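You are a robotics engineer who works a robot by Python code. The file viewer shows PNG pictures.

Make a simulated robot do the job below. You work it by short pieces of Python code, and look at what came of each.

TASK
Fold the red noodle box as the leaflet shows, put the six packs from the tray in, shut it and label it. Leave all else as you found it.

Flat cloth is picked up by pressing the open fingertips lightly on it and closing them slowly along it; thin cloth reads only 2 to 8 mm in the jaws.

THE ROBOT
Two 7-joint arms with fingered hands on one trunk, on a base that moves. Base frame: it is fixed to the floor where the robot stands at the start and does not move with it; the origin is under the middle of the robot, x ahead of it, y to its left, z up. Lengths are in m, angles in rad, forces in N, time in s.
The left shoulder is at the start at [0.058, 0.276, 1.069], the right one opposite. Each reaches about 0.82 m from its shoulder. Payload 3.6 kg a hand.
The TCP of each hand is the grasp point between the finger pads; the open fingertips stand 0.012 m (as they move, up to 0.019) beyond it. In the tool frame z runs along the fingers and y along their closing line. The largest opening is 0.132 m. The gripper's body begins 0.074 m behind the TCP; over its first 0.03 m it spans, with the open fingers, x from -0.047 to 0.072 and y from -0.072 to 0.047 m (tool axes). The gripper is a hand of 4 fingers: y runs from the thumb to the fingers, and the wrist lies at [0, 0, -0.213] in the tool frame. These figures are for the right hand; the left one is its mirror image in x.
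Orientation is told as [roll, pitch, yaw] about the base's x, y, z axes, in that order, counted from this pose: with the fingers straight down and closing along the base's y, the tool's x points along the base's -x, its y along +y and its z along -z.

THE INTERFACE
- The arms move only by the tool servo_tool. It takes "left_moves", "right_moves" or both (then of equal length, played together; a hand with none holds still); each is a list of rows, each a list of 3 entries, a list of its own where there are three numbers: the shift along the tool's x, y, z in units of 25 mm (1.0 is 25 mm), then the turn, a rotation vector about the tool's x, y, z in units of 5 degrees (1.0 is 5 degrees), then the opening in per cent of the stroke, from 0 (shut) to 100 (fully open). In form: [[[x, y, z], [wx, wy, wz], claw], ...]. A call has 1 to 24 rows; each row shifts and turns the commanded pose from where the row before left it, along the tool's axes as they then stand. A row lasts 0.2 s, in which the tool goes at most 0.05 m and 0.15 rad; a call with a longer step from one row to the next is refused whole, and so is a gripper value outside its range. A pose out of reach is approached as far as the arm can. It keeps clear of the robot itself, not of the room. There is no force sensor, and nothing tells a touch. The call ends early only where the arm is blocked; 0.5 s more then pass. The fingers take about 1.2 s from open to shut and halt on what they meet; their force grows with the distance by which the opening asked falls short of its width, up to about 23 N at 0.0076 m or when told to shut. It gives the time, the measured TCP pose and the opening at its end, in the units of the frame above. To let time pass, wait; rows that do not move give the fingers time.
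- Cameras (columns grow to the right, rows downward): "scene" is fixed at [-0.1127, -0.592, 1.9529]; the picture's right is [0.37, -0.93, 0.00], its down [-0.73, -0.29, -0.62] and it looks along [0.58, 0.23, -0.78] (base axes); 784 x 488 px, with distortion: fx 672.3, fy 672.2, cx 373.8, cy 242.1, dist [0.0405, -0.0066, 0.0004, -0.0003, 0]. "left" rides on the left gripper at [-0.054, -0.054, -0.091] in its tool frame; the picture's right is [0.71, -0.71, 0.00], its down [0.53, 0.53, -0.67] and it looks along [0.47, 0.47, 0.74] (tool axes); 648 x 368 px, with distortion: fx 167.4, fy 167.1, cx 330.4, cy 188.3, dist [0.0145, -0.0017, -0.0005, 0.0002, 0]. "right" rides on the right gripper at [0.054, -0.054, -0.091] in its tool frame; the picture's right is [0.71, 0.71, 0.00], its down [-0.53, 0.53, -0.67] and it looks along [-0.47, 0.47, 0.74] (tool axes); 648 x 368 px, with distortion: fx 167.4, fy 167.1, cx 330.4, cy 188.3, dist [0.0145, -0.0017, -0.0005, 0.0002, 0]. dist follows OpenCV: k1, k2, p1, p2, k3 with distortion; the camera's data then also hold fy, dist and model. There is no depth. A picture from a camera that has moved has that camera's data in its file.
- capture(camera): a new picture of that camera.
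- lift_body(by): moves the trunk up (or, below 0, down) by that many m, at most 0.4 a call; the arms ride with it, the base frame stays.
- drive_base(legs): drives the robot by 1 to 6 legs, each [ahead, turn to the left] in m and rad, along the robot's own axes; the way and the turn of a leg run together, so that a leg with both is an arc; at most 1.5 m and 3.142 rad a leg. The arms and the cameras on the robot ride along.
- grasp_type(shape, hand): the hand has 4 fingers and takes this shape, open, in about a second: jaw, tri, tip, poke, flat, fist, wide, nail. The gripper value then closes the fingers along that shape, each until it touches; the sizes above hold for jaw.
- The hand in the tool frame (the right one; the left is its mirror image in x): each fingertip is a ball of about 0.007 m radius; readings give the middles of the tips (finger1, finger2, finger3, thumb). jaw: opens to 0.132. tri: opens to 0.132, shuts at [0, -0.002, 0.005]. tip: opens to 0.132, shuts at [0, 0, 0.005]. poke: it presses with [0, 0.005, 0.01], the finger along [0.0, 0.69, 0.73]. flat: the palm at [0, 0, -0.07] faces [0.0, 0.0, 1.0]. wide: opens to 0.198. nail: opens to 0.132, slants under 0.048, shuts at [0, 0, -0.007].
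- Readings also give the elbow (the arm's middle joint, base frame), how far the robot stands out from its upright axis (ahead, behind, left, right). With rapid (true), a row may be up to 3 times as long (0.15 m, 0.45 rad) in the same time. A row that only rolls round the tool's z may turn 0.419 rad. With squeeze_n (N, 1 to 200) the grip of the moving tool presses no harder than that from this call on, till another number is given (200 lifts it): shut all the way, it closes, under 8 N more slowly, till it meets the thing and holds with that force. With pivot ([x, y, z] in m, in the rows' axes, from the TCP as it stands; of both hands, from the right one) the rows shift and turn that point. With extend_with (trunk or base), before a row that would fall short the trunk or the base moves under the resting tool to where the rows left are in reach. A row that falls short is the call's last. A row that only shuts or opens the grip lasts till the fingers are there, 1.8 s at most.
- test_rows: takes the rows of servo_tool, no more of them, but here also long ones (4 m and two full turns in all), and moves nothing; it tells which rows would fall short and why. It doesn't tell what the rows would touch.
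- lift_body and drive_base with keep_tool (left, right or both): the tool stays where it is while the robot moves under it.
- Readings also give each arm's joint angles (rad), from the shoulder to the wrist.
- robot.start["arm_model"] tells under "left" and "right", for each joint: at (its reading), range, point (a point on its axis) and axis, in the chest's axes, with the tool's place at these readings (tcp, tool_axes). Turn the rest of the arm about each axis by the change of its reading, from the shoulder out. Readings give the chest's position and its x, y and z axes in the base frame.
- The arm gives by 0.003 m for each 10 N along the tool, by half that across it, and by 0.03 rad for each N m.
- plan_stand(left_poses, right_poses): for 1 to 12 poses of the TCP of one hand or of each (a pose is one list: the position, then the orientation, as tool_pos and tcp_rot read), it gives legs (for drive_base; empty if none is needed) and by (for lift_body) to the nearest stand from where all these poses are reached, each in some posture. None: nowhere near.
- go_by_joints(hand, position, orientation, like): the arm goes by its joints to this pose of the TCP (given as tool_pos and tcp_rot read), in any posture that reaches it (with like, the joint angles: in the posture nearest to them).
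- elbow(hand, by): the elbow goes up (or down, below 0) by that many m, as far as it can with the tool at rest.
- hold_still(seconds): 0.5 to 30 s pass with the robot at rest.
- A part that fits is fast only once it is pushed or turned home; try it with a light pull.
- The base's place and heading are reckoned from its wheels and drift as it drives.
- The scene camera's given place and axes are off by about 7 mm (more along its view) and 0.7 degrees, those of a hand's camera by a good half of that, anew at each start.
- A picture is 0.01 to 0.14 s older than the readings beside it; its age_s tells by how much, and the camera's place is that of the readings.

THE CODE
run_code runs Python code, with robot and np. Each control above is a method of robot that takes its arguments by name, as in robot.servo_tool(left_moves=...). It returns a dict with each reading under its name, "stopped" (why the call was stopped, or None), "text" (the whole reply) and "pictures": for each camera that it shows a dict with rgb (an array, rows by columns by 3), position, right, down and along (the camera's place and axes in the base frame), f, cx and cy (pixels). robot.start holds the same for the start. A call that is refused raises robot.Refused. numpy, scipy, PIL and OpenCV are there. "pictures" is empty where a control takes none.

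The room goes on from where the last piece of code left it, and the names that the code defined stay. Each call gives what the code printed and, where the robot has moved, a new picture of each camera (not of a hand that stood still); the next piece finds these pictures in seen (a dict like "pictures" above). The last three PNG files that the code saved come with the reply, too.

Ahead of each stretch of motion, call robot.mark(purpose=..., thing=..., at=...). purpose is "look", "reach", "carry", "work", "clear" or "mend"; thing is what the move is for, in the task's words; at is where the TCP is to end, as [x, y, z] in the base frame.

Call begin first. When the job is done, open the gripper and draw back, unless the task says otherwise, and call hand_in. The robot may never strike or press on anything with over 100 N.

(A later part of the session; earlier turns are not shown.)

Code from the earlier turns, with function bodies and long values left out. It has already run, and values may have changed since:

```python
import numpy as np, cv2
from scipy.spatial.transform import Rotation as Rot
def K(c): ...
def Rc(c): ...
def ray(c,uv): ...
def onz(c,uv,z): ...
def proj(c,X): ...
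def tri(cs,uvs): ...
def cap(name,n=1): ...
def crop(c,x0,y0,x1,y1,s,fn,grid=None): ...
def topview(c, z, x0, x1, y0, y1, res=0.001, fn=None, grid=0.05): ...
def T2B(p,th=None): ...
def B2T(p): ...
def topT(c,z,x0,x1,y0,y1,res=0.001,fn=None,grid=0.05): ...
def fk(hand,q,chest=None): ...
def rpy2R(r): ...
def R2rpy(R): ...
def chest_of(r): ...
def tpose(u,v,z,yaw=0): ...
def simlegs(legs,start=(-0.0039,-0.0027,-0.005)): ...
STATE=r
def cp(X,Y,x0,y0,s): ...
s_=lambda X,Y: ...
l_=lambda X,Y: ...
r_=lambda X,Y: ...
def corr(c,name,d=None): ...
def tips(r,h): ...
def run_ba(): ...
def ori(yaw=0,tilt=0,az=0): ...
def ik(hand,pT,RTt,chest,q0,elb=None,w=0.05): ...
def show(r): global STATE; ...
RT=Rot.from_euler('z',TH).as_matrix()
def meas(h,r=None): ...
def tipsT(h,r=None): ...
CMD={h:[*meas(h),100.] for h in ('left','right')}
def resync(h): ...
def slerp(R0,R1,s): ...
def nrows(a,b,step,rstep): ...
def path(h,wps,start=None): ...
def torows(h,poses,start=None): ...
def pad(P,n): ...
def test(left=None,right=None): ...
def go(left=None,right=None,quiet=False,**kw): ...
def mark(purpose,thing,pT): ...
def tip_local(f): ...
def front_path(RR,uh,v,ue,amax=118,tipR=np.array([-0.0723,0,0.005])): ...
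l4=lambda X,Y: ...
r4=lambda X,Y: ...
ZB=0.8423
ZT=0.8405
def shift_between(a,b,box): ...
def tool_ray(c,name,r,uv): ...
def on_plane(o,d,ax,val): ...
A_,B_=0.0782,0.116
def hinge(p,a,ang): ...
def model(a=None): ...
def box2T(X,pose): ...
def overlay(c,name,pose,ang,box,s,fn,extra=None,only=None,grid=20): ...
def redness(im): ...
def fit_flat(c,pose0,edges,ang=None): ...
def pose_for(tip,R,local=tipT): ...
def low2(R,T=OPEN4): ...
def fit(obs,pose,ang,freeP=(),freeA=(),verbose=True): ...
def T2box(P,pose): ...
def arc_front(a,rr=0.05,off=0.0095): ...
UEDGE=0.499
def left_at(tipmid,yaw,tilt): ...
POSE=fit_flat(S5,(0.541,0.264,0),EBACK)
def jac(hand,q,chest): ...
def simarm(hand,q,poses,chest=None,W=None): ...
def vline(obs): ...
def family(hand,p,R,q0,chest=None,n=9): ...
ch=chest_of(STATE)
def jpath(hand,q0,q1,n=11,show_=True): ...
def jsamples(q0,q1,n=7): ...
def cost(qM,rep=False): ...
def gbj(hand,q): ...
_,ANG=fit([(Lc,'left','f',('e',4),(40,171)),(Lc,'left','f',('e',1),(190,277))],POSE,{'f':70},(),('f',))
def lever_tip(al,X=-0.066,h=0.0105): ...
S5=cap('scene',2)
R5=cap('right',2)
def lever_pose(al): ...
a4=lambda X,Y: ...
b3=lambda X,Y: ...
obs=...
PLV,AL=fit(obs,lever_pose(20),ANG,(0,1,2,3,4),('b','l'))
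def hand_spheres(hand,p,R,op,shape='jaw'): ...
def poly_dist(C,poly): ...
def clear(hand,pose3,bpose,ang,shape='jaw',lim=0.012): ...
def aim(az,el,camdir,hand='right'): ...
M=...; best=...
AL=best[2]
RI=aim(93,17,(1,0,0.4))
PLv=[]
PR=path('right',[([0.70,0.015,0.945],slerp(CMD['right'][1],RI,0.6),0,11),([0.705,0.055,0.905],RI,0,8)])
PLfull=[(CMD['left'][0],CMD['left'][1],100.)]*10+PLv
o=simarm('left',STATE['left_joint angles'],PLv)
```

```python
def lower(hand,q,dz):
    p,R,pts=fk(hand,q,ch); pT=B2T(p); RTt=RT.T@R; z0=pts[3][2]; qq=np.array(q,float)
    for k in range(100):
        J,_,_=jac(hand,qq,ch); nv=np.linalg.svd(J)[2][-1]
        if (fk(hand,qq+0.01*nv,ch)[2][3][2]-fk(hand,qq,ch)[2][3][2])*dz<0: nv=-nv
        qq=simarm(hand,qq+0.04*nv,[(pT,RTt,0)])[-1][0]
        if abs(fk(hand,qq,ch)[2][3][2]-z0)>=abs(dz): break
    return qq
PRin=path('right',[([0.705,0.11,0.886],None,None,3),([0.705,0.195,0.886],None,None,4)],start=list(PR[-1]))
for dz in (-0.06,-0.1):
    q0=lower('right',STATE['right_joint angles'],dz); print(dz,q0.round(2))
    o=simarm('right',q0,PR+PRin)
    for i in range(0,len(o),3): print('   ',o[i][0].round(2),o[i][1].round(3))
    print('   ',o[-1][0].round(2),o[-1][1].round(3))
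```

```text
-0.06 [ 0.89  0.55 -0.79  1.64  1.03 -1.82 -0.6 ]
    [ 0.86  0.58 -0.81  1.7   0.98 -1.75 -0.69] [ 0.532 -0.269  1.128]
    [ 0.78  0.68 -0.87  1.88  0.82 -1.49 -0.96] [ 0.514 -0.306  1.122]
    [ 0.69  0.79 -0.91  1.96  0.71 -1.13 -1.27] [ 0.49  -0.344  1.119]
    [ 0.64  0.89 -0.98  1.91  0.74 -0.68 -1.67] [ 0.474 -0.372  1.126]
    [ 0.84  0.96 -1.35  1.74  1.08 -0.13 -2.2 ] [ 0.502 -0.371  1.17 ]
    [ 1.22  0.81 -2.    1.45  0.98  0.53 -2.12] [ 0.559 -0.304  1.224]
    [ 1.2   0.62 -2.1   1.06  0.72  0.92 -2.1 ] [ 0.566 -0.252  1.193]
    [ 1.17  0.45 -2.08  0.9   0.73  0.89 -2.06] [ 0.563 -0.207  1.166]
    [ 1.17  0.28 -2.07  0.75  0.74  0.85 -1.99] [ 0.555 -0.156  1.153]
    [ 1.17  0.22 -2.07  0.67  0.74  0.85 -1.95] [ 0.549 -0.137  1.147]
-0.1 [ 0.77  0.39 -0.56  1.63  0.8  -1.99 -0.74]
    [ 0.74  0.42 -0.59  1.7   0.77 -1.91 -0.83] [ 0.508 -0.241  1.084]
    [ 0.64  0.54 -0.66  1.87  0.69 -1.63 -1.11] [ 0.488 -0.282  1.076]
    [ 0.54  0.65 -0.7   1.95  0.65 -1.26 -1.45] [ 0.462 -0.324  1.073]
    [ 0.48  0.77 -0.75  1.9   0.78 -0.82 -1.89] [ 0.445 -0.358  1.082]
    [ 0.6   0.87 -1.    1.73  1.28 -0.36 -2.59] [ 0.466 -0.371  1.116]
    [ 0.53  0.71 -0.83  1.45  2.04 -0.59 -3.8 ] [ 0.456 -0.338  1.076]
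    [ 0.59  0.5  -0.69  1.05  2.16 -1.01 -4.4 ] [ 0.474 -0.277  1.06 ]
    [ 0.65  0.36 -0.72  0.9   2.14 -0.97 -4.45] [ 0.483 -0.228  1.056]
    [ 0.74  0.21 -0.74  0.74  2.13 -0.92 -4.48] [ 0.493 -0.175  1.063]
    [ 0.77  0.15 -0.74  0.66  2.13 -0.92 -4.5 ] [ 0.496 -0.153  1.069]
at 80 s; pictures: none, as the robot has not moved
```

```python
mark('reach','back wall of the red noodle box',PR[-1][0])
r=robot.grasp_type(shape='jaw',hand='right'); STATE=r
r=go(PLfull,PR); print(tipsT('left').round(4)); print(r['right_fingertips'])
S5=cap('scene',2); R5=cap('right',2)
overlay(S5,'scene',lever_pose(32),ANG,(150,60,480,380),4,'a.png')
overlay(R5,'right',lever_pose(32),ANG,(0,0,648,368),2,'b.png')
```

```text
left p [0.5025 0.2657 0.8701] z [ 0.69 -0.   -0.72] y [-0.51 -0.71 -0.49] open 0.1314 elb [0.114 0.42  0.98 ] q [-0.21  0.27 -0.72  2.18 -0.34 -1.2  -1.77]
right p [0.7065 0.0553 0.9064] z [-0.04  0.96 -0.29] y [-0.4  -0.28 -0.87] open 0.0 elb [ 0.544 -0.286  1.156] q [ 1.    0.68 -1.66  1.06  0.2   0.82 -1.84]
chest [0.195 0.08  1.277] t 85.7
left joints allow a turn about the tool's z of [3.491, -1.047]
right joints allow a turn about the tool's z of [5.236, -1.571]
 err left [-0.3 -0.8 -0. ] [-0.1  0.6 -0.2]
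 err right [1.5 0.3 1.4] [ 0.3 -0.3 -0.3]
[[0.4678 0.3163 0.8317]
 [0.4686 0.2143 0.8303]
 [0.543  0.2139 0.9014]
 [0.5431 0.3177 0.9018]]
[[0.0055, -0.0008, 0.0054], [0.0004, 0.005, 0.006], [-0.0046, 0.0002, 0.0066], [0.0005, -0.0049, 0.0044]]
at 86 s; pictures: scene, right, left, a.png, b.png
```

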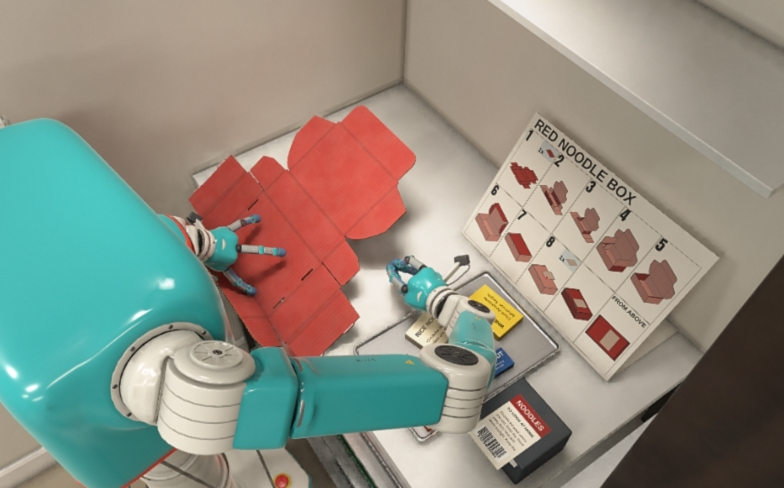

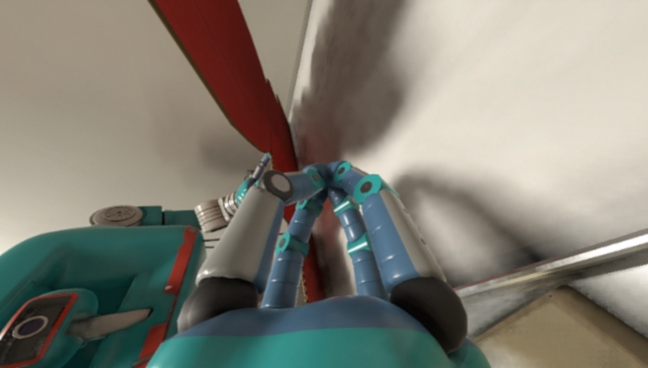

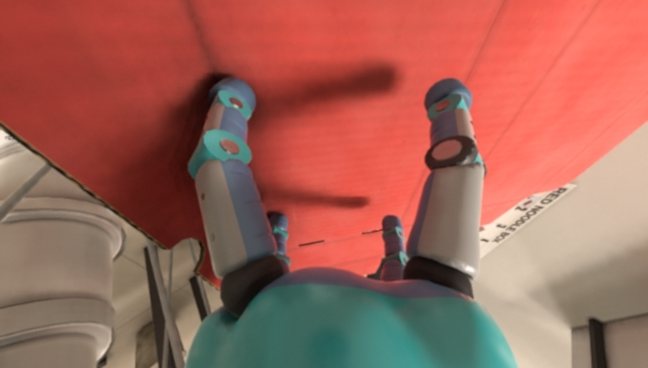

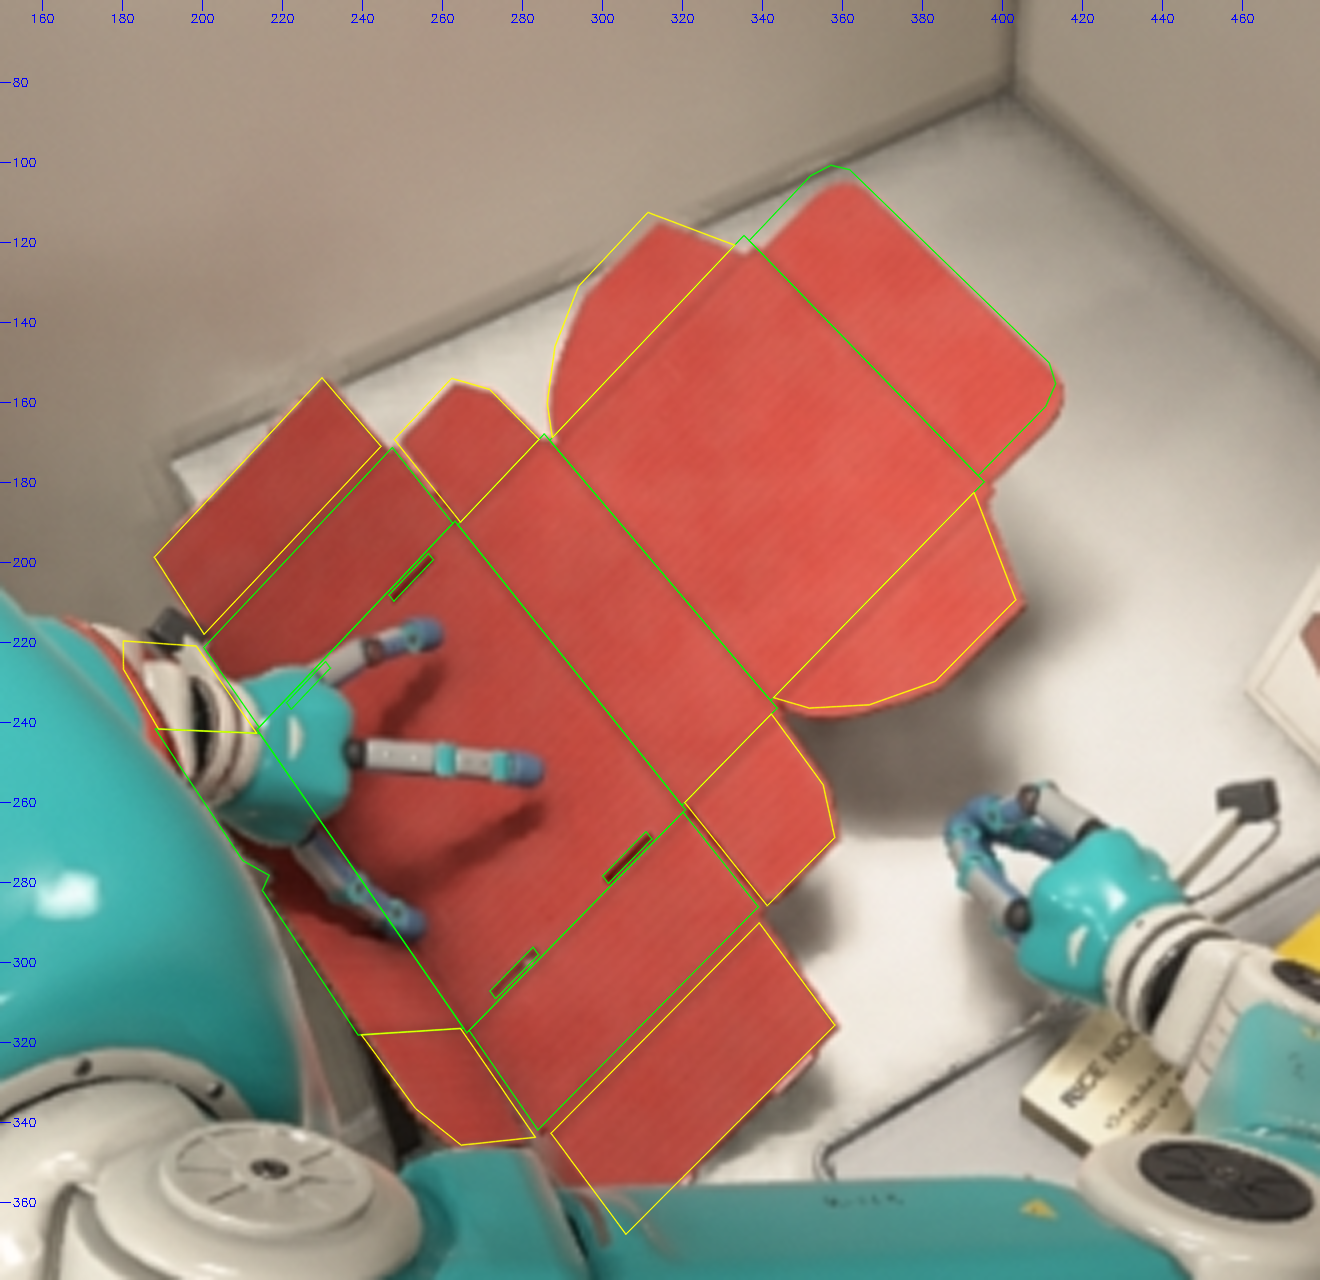

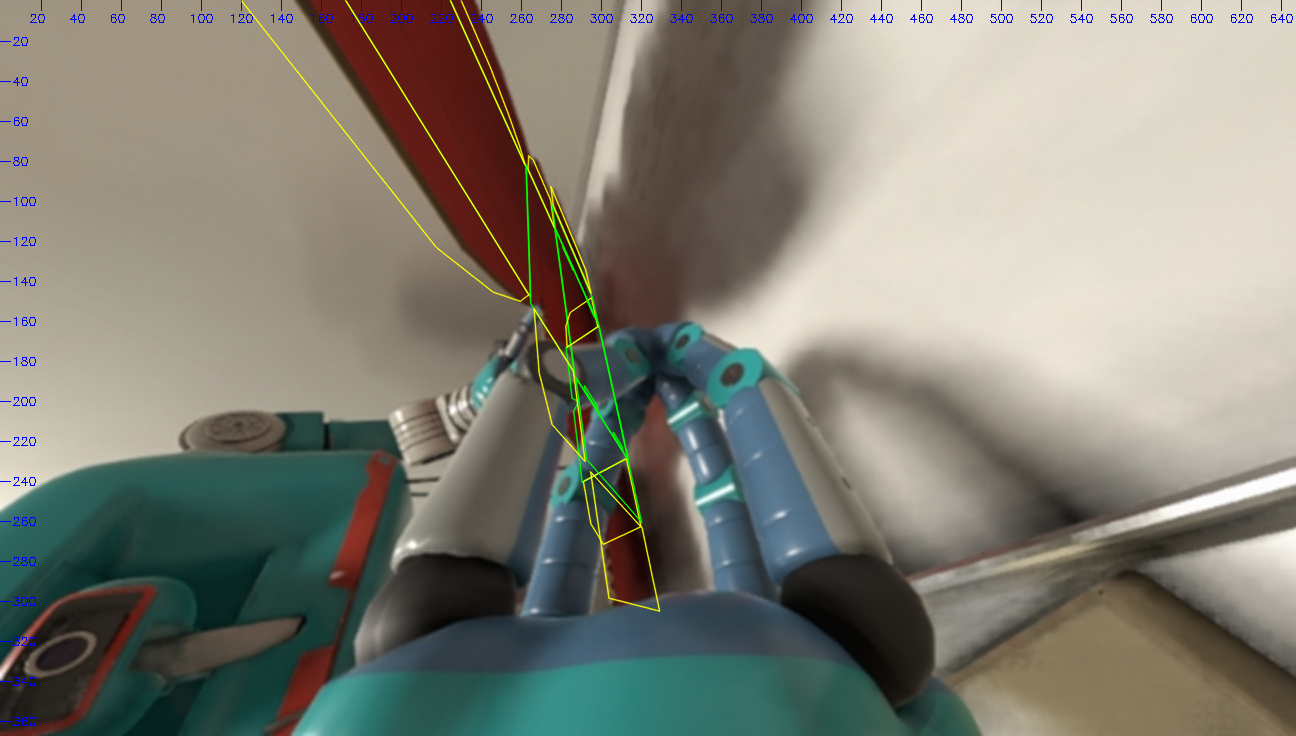

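```python
def jaw_tips(op): r_=0.007+0.066*op/100; return np.array([[-r_,0,0.005],[0,r_,0.005],[r_,0,0.005],[0,-r_,0.005]])
def left_at(tipmid,yaw,tilt,op=100):
    R=Rot.from_euler('z',yaw,degrees=True).as_matrix()@ori(135,tilt,0); return np.array(tipmid)-low2(R,jaw_tips(op)),R
PRin=path('right',[([0.705,0.11,0.885],None,None,2),([0.703,0.20,0.885],None,None,4)])
mark('reach','back wall of the red noodle box',PRin[-1][0])
r=go(None,PRin)
def LP(t,tilt,op,yaw=0): p,R=left_at(t,yaw,tilt,op); return (p,R,float(op))
PL=[LP([0.474,0.265,0.840],44,100),LP([0.485,0.262,0.851],43,85),LP([0.498,0.257,0.862],41,65),LP([0.510,0.25,0.871],39,45),LP([0.520,0.243,0.876],37,35),LP([0.524,0.24,0.876],35,35)]
PL+=[LP([0.524+0.007*s,0.24,0.876-0.031*s],35-2*s,35) for s in np.linspace(0.2,1,5)]
for i,P in enumerate(PL): print(i,clear('left',P,lever_pose(30 if i<7 else 30*(10-i)/4),{'f':70,'b':0 if i<7 else 12*(i-6)}))
test(PL)
```

```text
left p [0.5026 0.2658 0.87  ] z [ 0.69 -0.   -0.72] y [-0.51 -0.71 -0.49] open 0.1322 elb [0.114 0.42  0.98 ] q [-0.21  0.27 -0.72  2.18 -0.34 -1.2  -1.77]
right p [0.7068 0.1999 0.8855] z [-0.04  0.96 -0.29] y [-0.4  -0.28 -0.87] open 0.0 elb [ 0.54  -0.151  1.12 ] q [ 1.05  0.25 -1.67  0.66  0.22  0.78 -1.78]
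chest [0.196 0.081 1.277] t 88.1
right joints allow a turn about the tool's z of [5.061, -1.396]
 err right [ 3.8 -0.1  0.5] [ 0.1 -0.2 -0.4]
0 {'base': 'f1 1'}
1 {'base': 'f1 6'}
2 {'base': 'f1 9'}
3 {'base': 'f1 10'}
4 {'base': 'f1 10'}
5 {'base': 'f1 8'}
6 {'base': 'f1 2'}
7 {'base': 'f1 0'}
8 {'base': 'f1 -2', 'table': 'f2 9'}
9 {'base': 'f1 -4', 'table': 'f1 3'}
10 {'base': 'f1 -6', 'table': 'f1 -3'}
left 11 every row is in reach
left
at 88 s; pictures: scene, right
```

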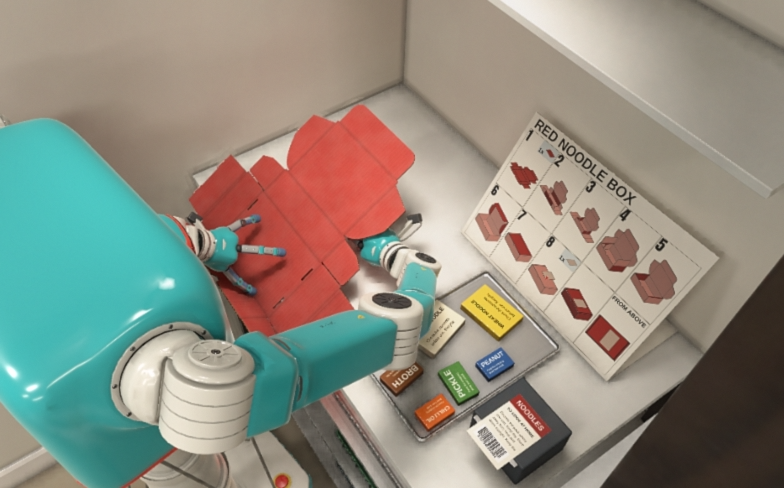

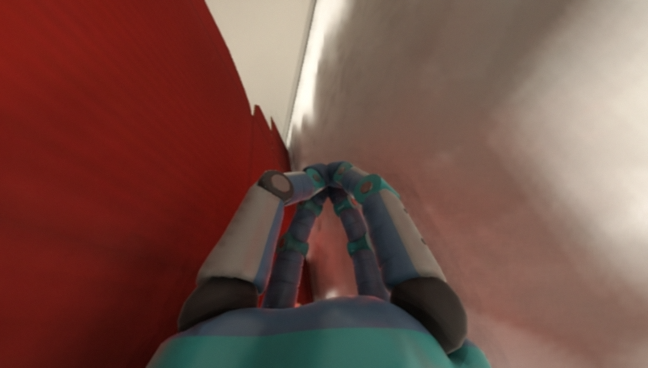

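```python
def plane_tip(al,along,h,v_=0.255):
    a=np.radians(al); return np.array([UEDGE+along*np.cos(a)-h*np.sin(a),v_,ZT+along*np.sin(a)+h*np.cos(a)])
PL=[LP(plane_tip(31,s,h,vv),44,100) for s,h,vv in ((-0.024,0.0078,0.264),(-0.013,0.007,0.262),(-0.001,0.0062,0.26),(0.011,0.0055,0.258),(0.023,0.005,0.256))]
PL+=[LP(plane_tip(al,s,h),t,100) for al,s,h,t in ((26,0.033,0.005,43),(19,0.038,0.005,42),(12,0.039,0.005,41),(5,0.039,0.005,40),(0,0.039,0.0035,40))]
print(clear('left',PL[-1],POSE,{'f':70,'b':52,'l':20}))
mark('work','back wall of the red noodle box',PL[-1][0])
r=go(PL); print(tipsT('left').round(4))
S5=cap('scene',2); R5=cap('right',2); L5=cap('left',2)
overlay(S5,'scene',POSE,{'f':70,'b':50,'l':15},(150,60,480,380),4,'a.png')
overlay(L5,'left',POSE,{'f':70,'b':50,'l':15},(0,0,648,368),2,'b.png')
```

```text
{'base': 'f1 -7', 'table': 'f1 -4'}
left p [0.5687 0.2531 0.8912] z [ 0.61 -0.01 -0.79] y [-0.57 -0.7  -0.43] open 0.1322 elb [0.204 0.396 0.969] q [ 0.05  0.14 -0.62  2.04 -0.16 -1.42 -1.86]
right p [0.704  0.1988 0.8858] z [-0.04  0.96 -0.28] y [-0.4  -0.27 -0.88] open 0.0 elb [ 0.537 -0.152  1.123] q [ 1.04  0.24 -1.66  0.64  0.22  0.8  -1.78]
chest [0.192 0.08  1.278] t 90.5
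left joints allow a turn about the tool's z of [3.491, -0.873]
 err left [-5.6 -1.9 10.2] [-0.1  2.5 -0.5]
[[0.5276 0.3094 0.8551]
 [0.5284 0.1995 0.8555]
 [0.6122 0.201  0.918 ]
 [0.6128 0.3048 0.9182]]
at 91 s; pictures: scene, left, a.png, b.png
```

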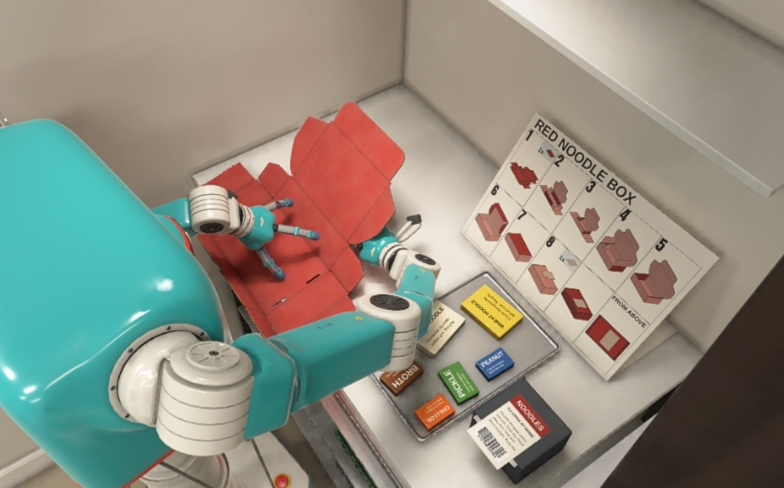

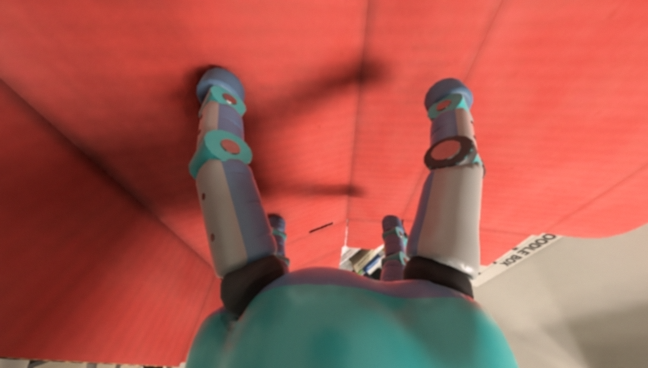

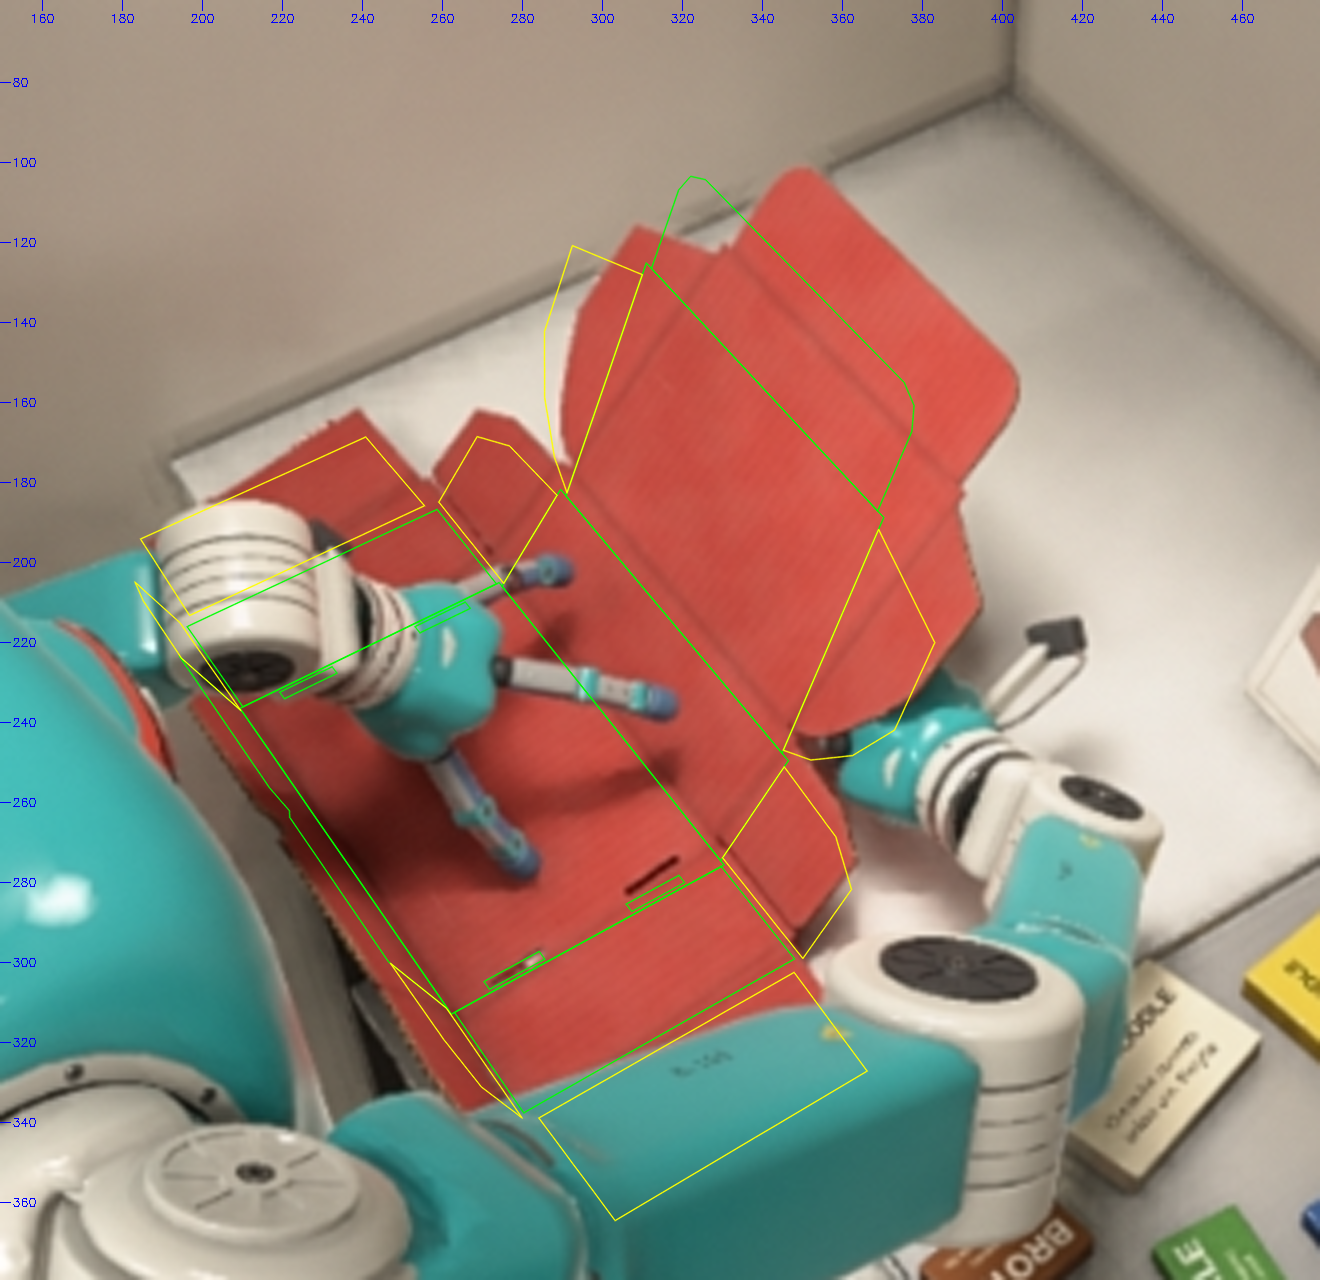

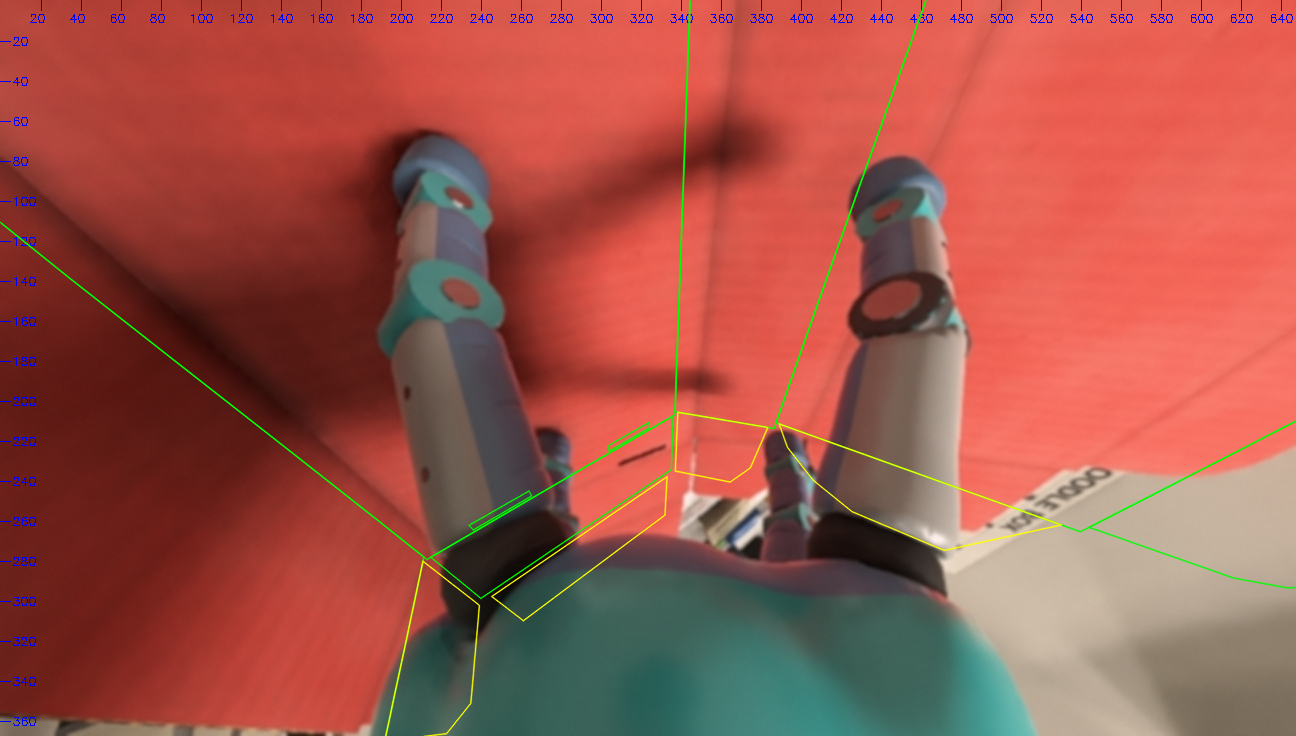

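```python
a4=lambda X,Y:cp(X,Y,150,60,4)
obs=[(S5,'scene','dL',4,a4(638,225)),(S5,'scene','ebL',2,a4(477,409)),(S5,'scene','iL',2,a4(360,409)),(S5,'scene','l',2,a4(724,246)),(S5,'scene','l',1,a4(964,491)),(S5,'scene','t',('e',3),a4(910,262)),(S5,'scene','sRa',1,a4(678,860)),(S5,'scene','sRa',0,a4(627,893)),(S5,'scene','sRb',1,a4(489,981)),(S5,'scene','ebR',2,a4(857,860))]
best=None
for al in np.arange(4,18,1.):
    p_,a_=fit(obs,lever_pose(al),{'f':70,'b':30},(0,1,2),('b','l'),verbose=False); M=model(a_)
    e=np.mean([np.linalg.norm(proj(corr(c,n),T2B(box2T(M[pn][vi],p_)))[0]-uv) for c,n,pn,vi,uv in obs if not isinstance(vi,tuple)])
    if best is None or e<best[0]: best=(e,al,p_.round(4),a_)
print(best)
PL=[LP(plane_tip(al,s,h,vv),t,op) for al,s,h,vv,t,op in ((9,0.036,0.008,0.255,40,100),(20,0.036,0.011,0.255,40,100),(24,0.039,0.016,0.247,40,80),(24,0.043,0.018,0.236,39,55),(24,0.048,0.018,0.224,38,30),(24,0.052,0.018,0.213,38,5),(24,0.054,0.016,0.208,38,0),(22,0.054,0.014,0.208,38,0))]
PL+=[LP(plane_tip(al,0.055,h,0.208),38,0) for al,h in ((17,0.009),(11,0.008),(5,0.007),(0,0.0045))]
for th in (90,110,120,128): print(th,clear('left',PL[-1],POSE,{'f':70,'b':th}))
test(PL)
```

```text
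(np.float64(0.6656296487792565), np.float64(11.0), array([ 5.375e-01,  2.660e-01,  2.125e-01, -1.100e+01,  7.000e-03]), {'f': 70, 'b': np.float64(34.47151335353386), 'l': np.float64(-0.4979370934564876)})
90 {'base': 'f1 -6', 'table': 'f1 -3'}
110 {'base': 'f1 -6', 'table': 'f1 -3'}
120 {'base': 'f1 -6', 'l': 'body 11', 'table': 'f1 -3'}
128 {'base': 'f1 -6', 'b': 'f4 6', 'l': 'body -7', 't': 'wrist -15', 'table': 'f1 -3'}
left 12 every row is in reach
left
at 91 s; pictures: scene
```

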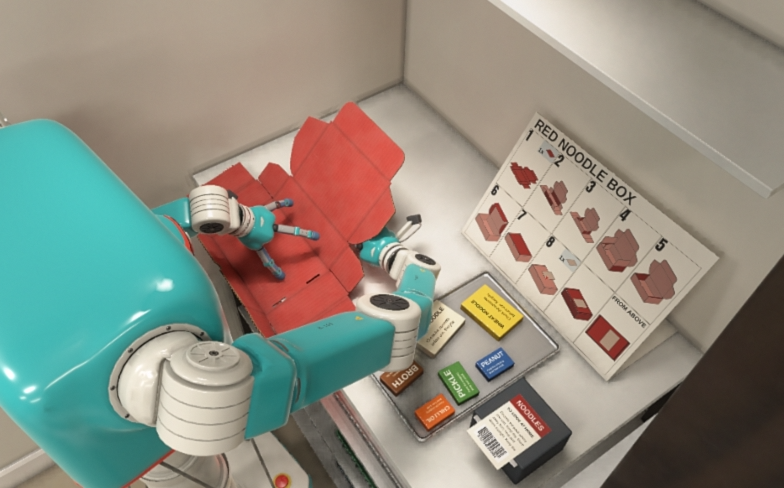

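```python
mark('reach','floor of the red noodle box',PL[-1][0])
r=go(PL[:2]); print(tipsT('left').round(4))
S5=cap('scene',2)
overlay(S5,'scene',lever_pose(16),{'f':70,'b':24},(150,60,480,380),4,'a.png')
```

```text
left p [0.5665 0.2547 0.9009] z [ 0.64  0.   -0.77] y [-0.54 -0.71 -0.45] open 0.1313 elb [0.198 0.395 0.97 ] q [ 0.03  0.15 -0.64  2.09 -0.21 -1.42 -1.84]
right p [0.7055 0.1994 0.8856] z [-0.05  0.96 -0.29] y [-0.4  -0.28 -0.87] open 0.0 elb [ 0.538 -0.152  1.124] q [ 1.05  0.24 -1.67  0.65  0.22  0.79 -1.78]
chest [0.195 0.079 1.277] t 91.7
left joints allow a turn about the tool's z of [3.491, -0.873]
 err left [ 1.1 -0.3  0.7] [0.2 0.3 0. ]
[[0.5408 0.2966 0.8665]
 [0.5376 0.2099 0.8662]
 [0.6094 0.2029 0.9291]
 [0.6091 0.3067 0.9299]]
at 92 s; pictures: scene, left, a.png
```

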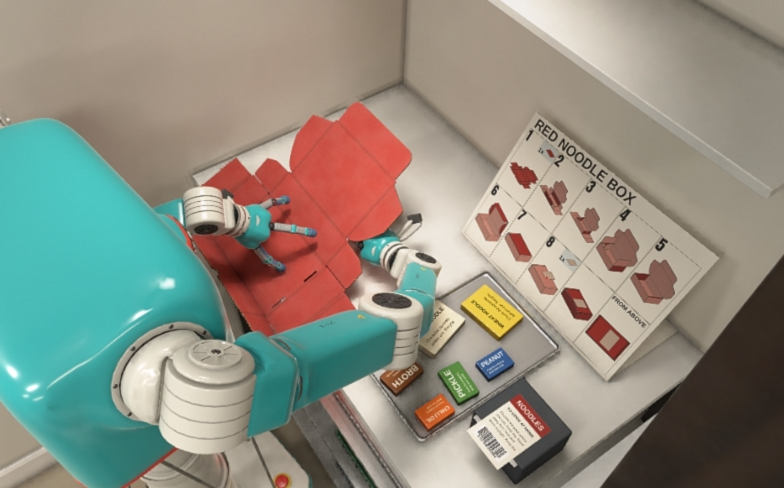

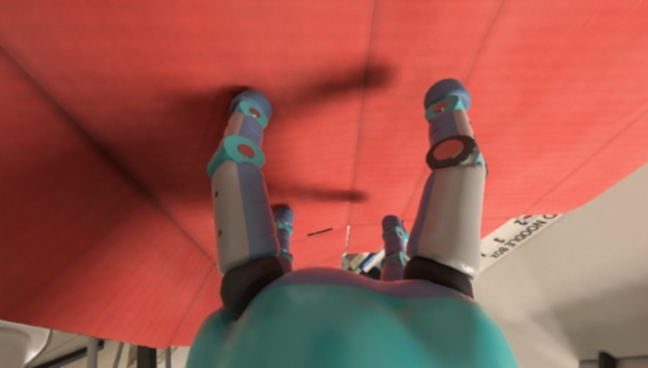

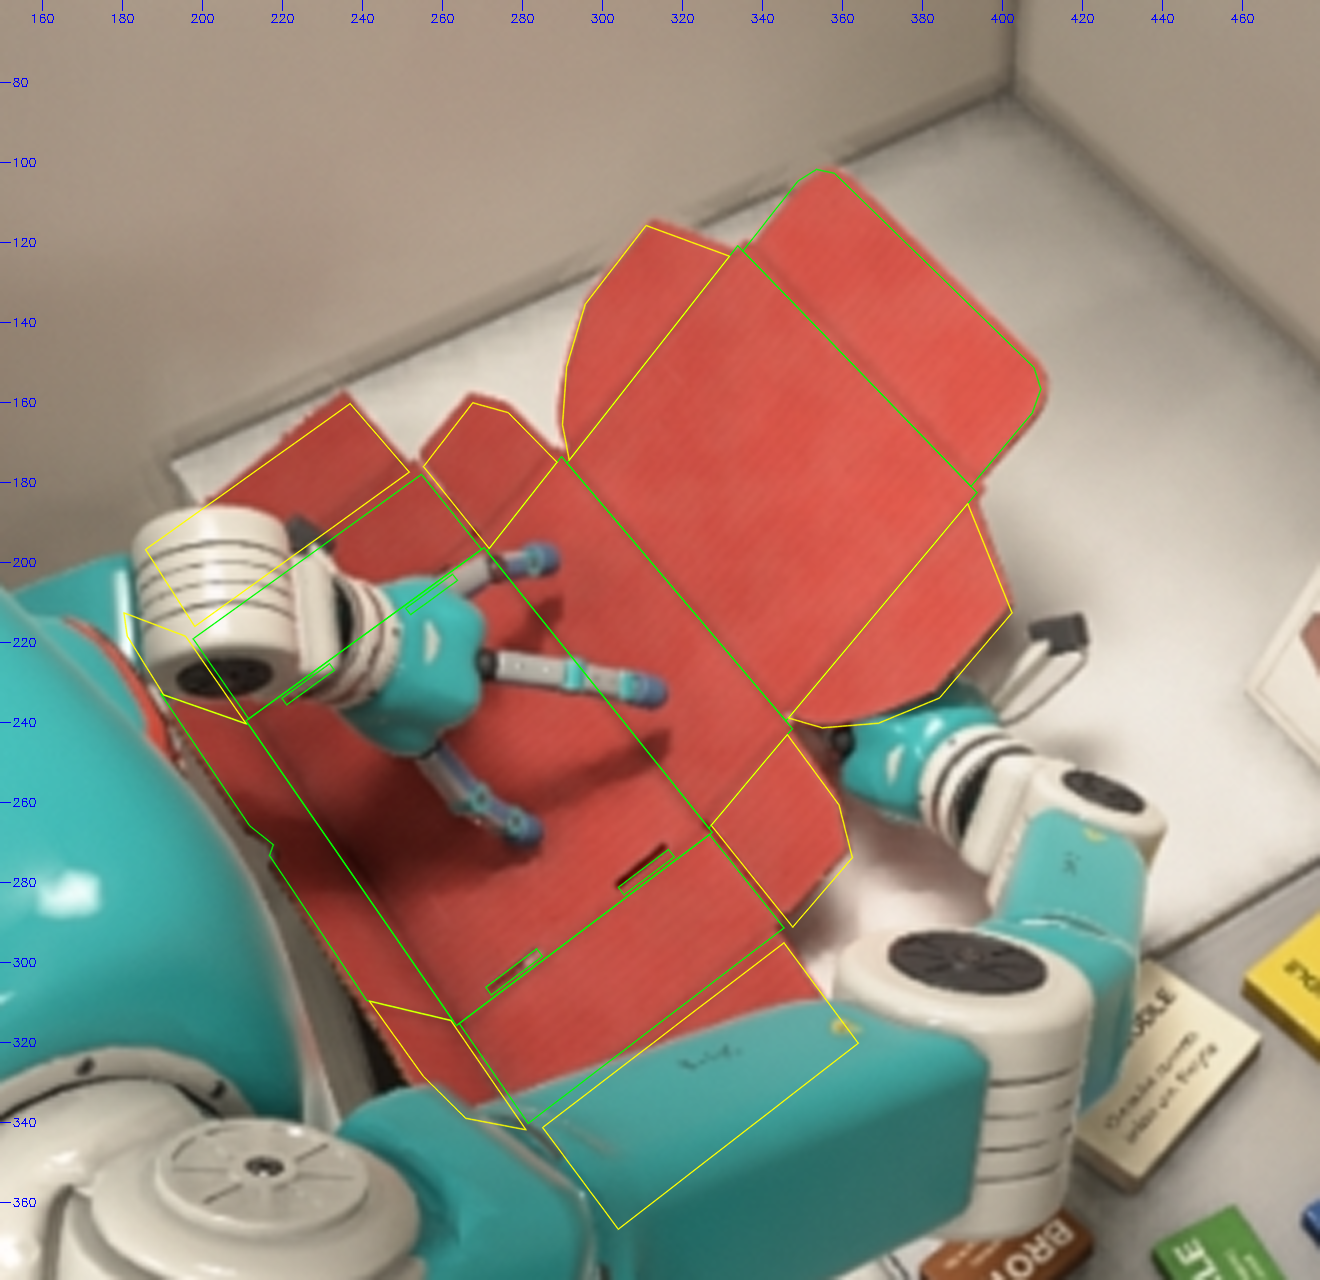

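```python
r=go(PL[2:]); print(tipsT('left').round(4))
def back_pose(th,rr=0.052,off=0.047,vv=0.2):
    a=np.radians(th); ub=POSE[0]+A_
    return np.array([ub+rr*np.cos(a)+off*np.sin(a),vv,max(0.886,ZB+rr*np.sin(a)-off*np.cos(a))])
for u,z in ((0.69,0.886),(0.675,0.886),(0.66,0.89),(0.648,0.90),(0.635,0.908),(0.625,0.912)):
    for th in range(30,135,2):
        c=clear('right',(np.array([u,0.205,z]),RI,0),POSE,{'f':70,'b':th},lim=0.0)
        if not ({'b','l'}&set(c)): print(u,z,th,clear('right',(np.array([u,0.205,z]),RI,0),POSE,{'f':70,'b':th},lim=0.006)); break
S5=cap('scene',2)
overlay(S5,'scene',POSE,{'f':70,'b':52},(150,60,480,380),4,'a.png')
```

```text
left p [0.5546 0.2042 0.8613] z [ 0.61 -0.01 -0.79] y [-0.56 -0.71 -0.43] open 0.0409 elb [0.194 0.37  0.966] q [ 0.    0.07 -0.75  1.94 -0.31 -1.34 -1.76]
right p [0.7043 0.1983 0.8858] z [-0.04  0.96 -0.28] y [-0.4  -0.28 -0.87] open 0.0 elb [ 0.538 -0.152  1.123] q [ 1.04  0.24 -1.66  0.65  0.22  0.79 -1.78]
chest [0.193 0.08  1.278] t 94.3
left joints allow a turn about the tool's z of [3.491, -0.698]
 err left [-0.2 -3.8  9.3] [-0.2  0.1 -0.2]
[[0.5452 0.2189 0.8507]
 [0.5443 0.19   0.8502]
 [0.57   0.1886 0.8674]
 [0.5756 0.2257 0.8693]]
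0.69 0.886 66 {'l': 'f3 1', 'dR': 'body -4'}
0.675 0.886 78 {'b': 'f3 3', 'l': 'f3 2', 'ebR': 'body 5', 'dR': 'body 2'}
0.66 0.89 90 {'b': 'f3 3', 'l': 'f3 2', 'ebR': 'body 4', 'dR': 'f3 5'}
0.648 0.9 98 {'l': 'f3 2', 'ebR': 'body 4', 'dR': 'f3 5'}
0.635 0.908 30 {}
0.625 0.912 30 {}
at 95 s; pictures: scene, left, a.png
```

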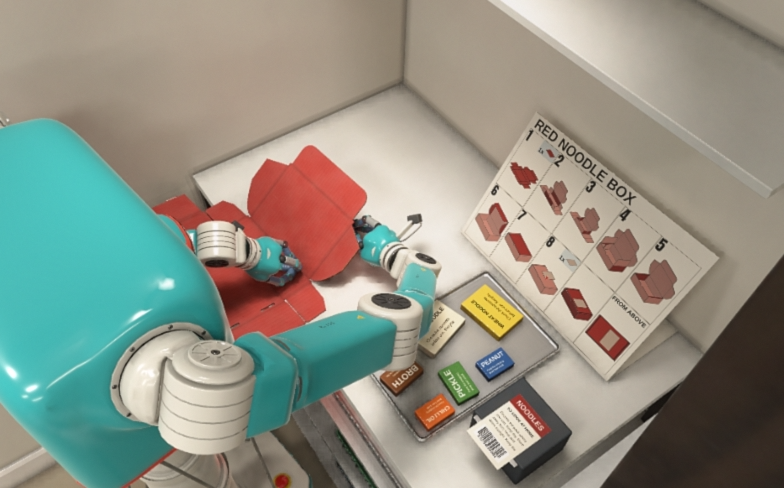

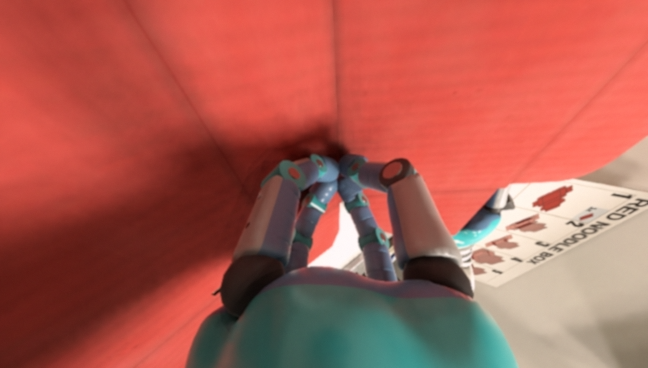

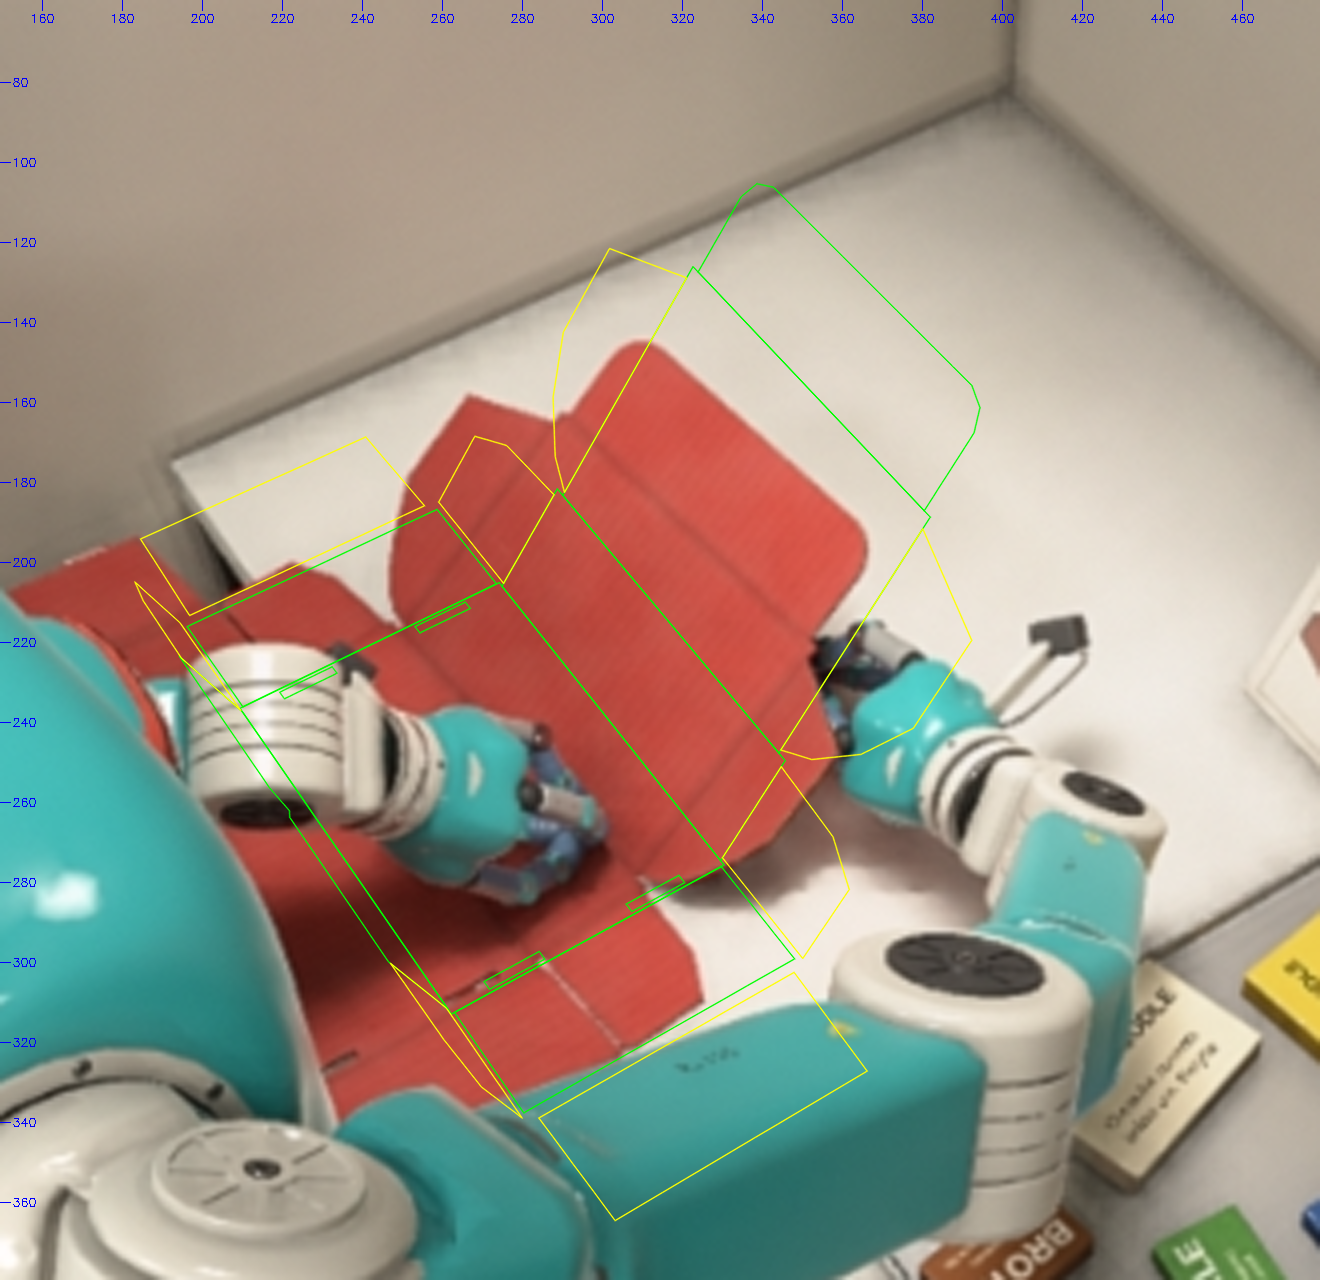

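```python
S5=cap('scene',6); R5=cap('right',3); L5=cap('left',3)
crop(S5,120,120,420,400,5,'a.png',10)
crop(R5,0,0,648,368,2,'b.png',20)
crop(L5,0,0,648,368,2,'c.png',20)
print(STATE['left_fingertips'])
```

```text
[[-0.0202, -0.0005, 0.0025], [-0.0005, 0.0206, 0.0025], [0.0223, -0.0002, 0.0047], [-0.0001, -0.0304, 0.0065]]
at 95 s; pictures: a.png, b.png, c.png
```

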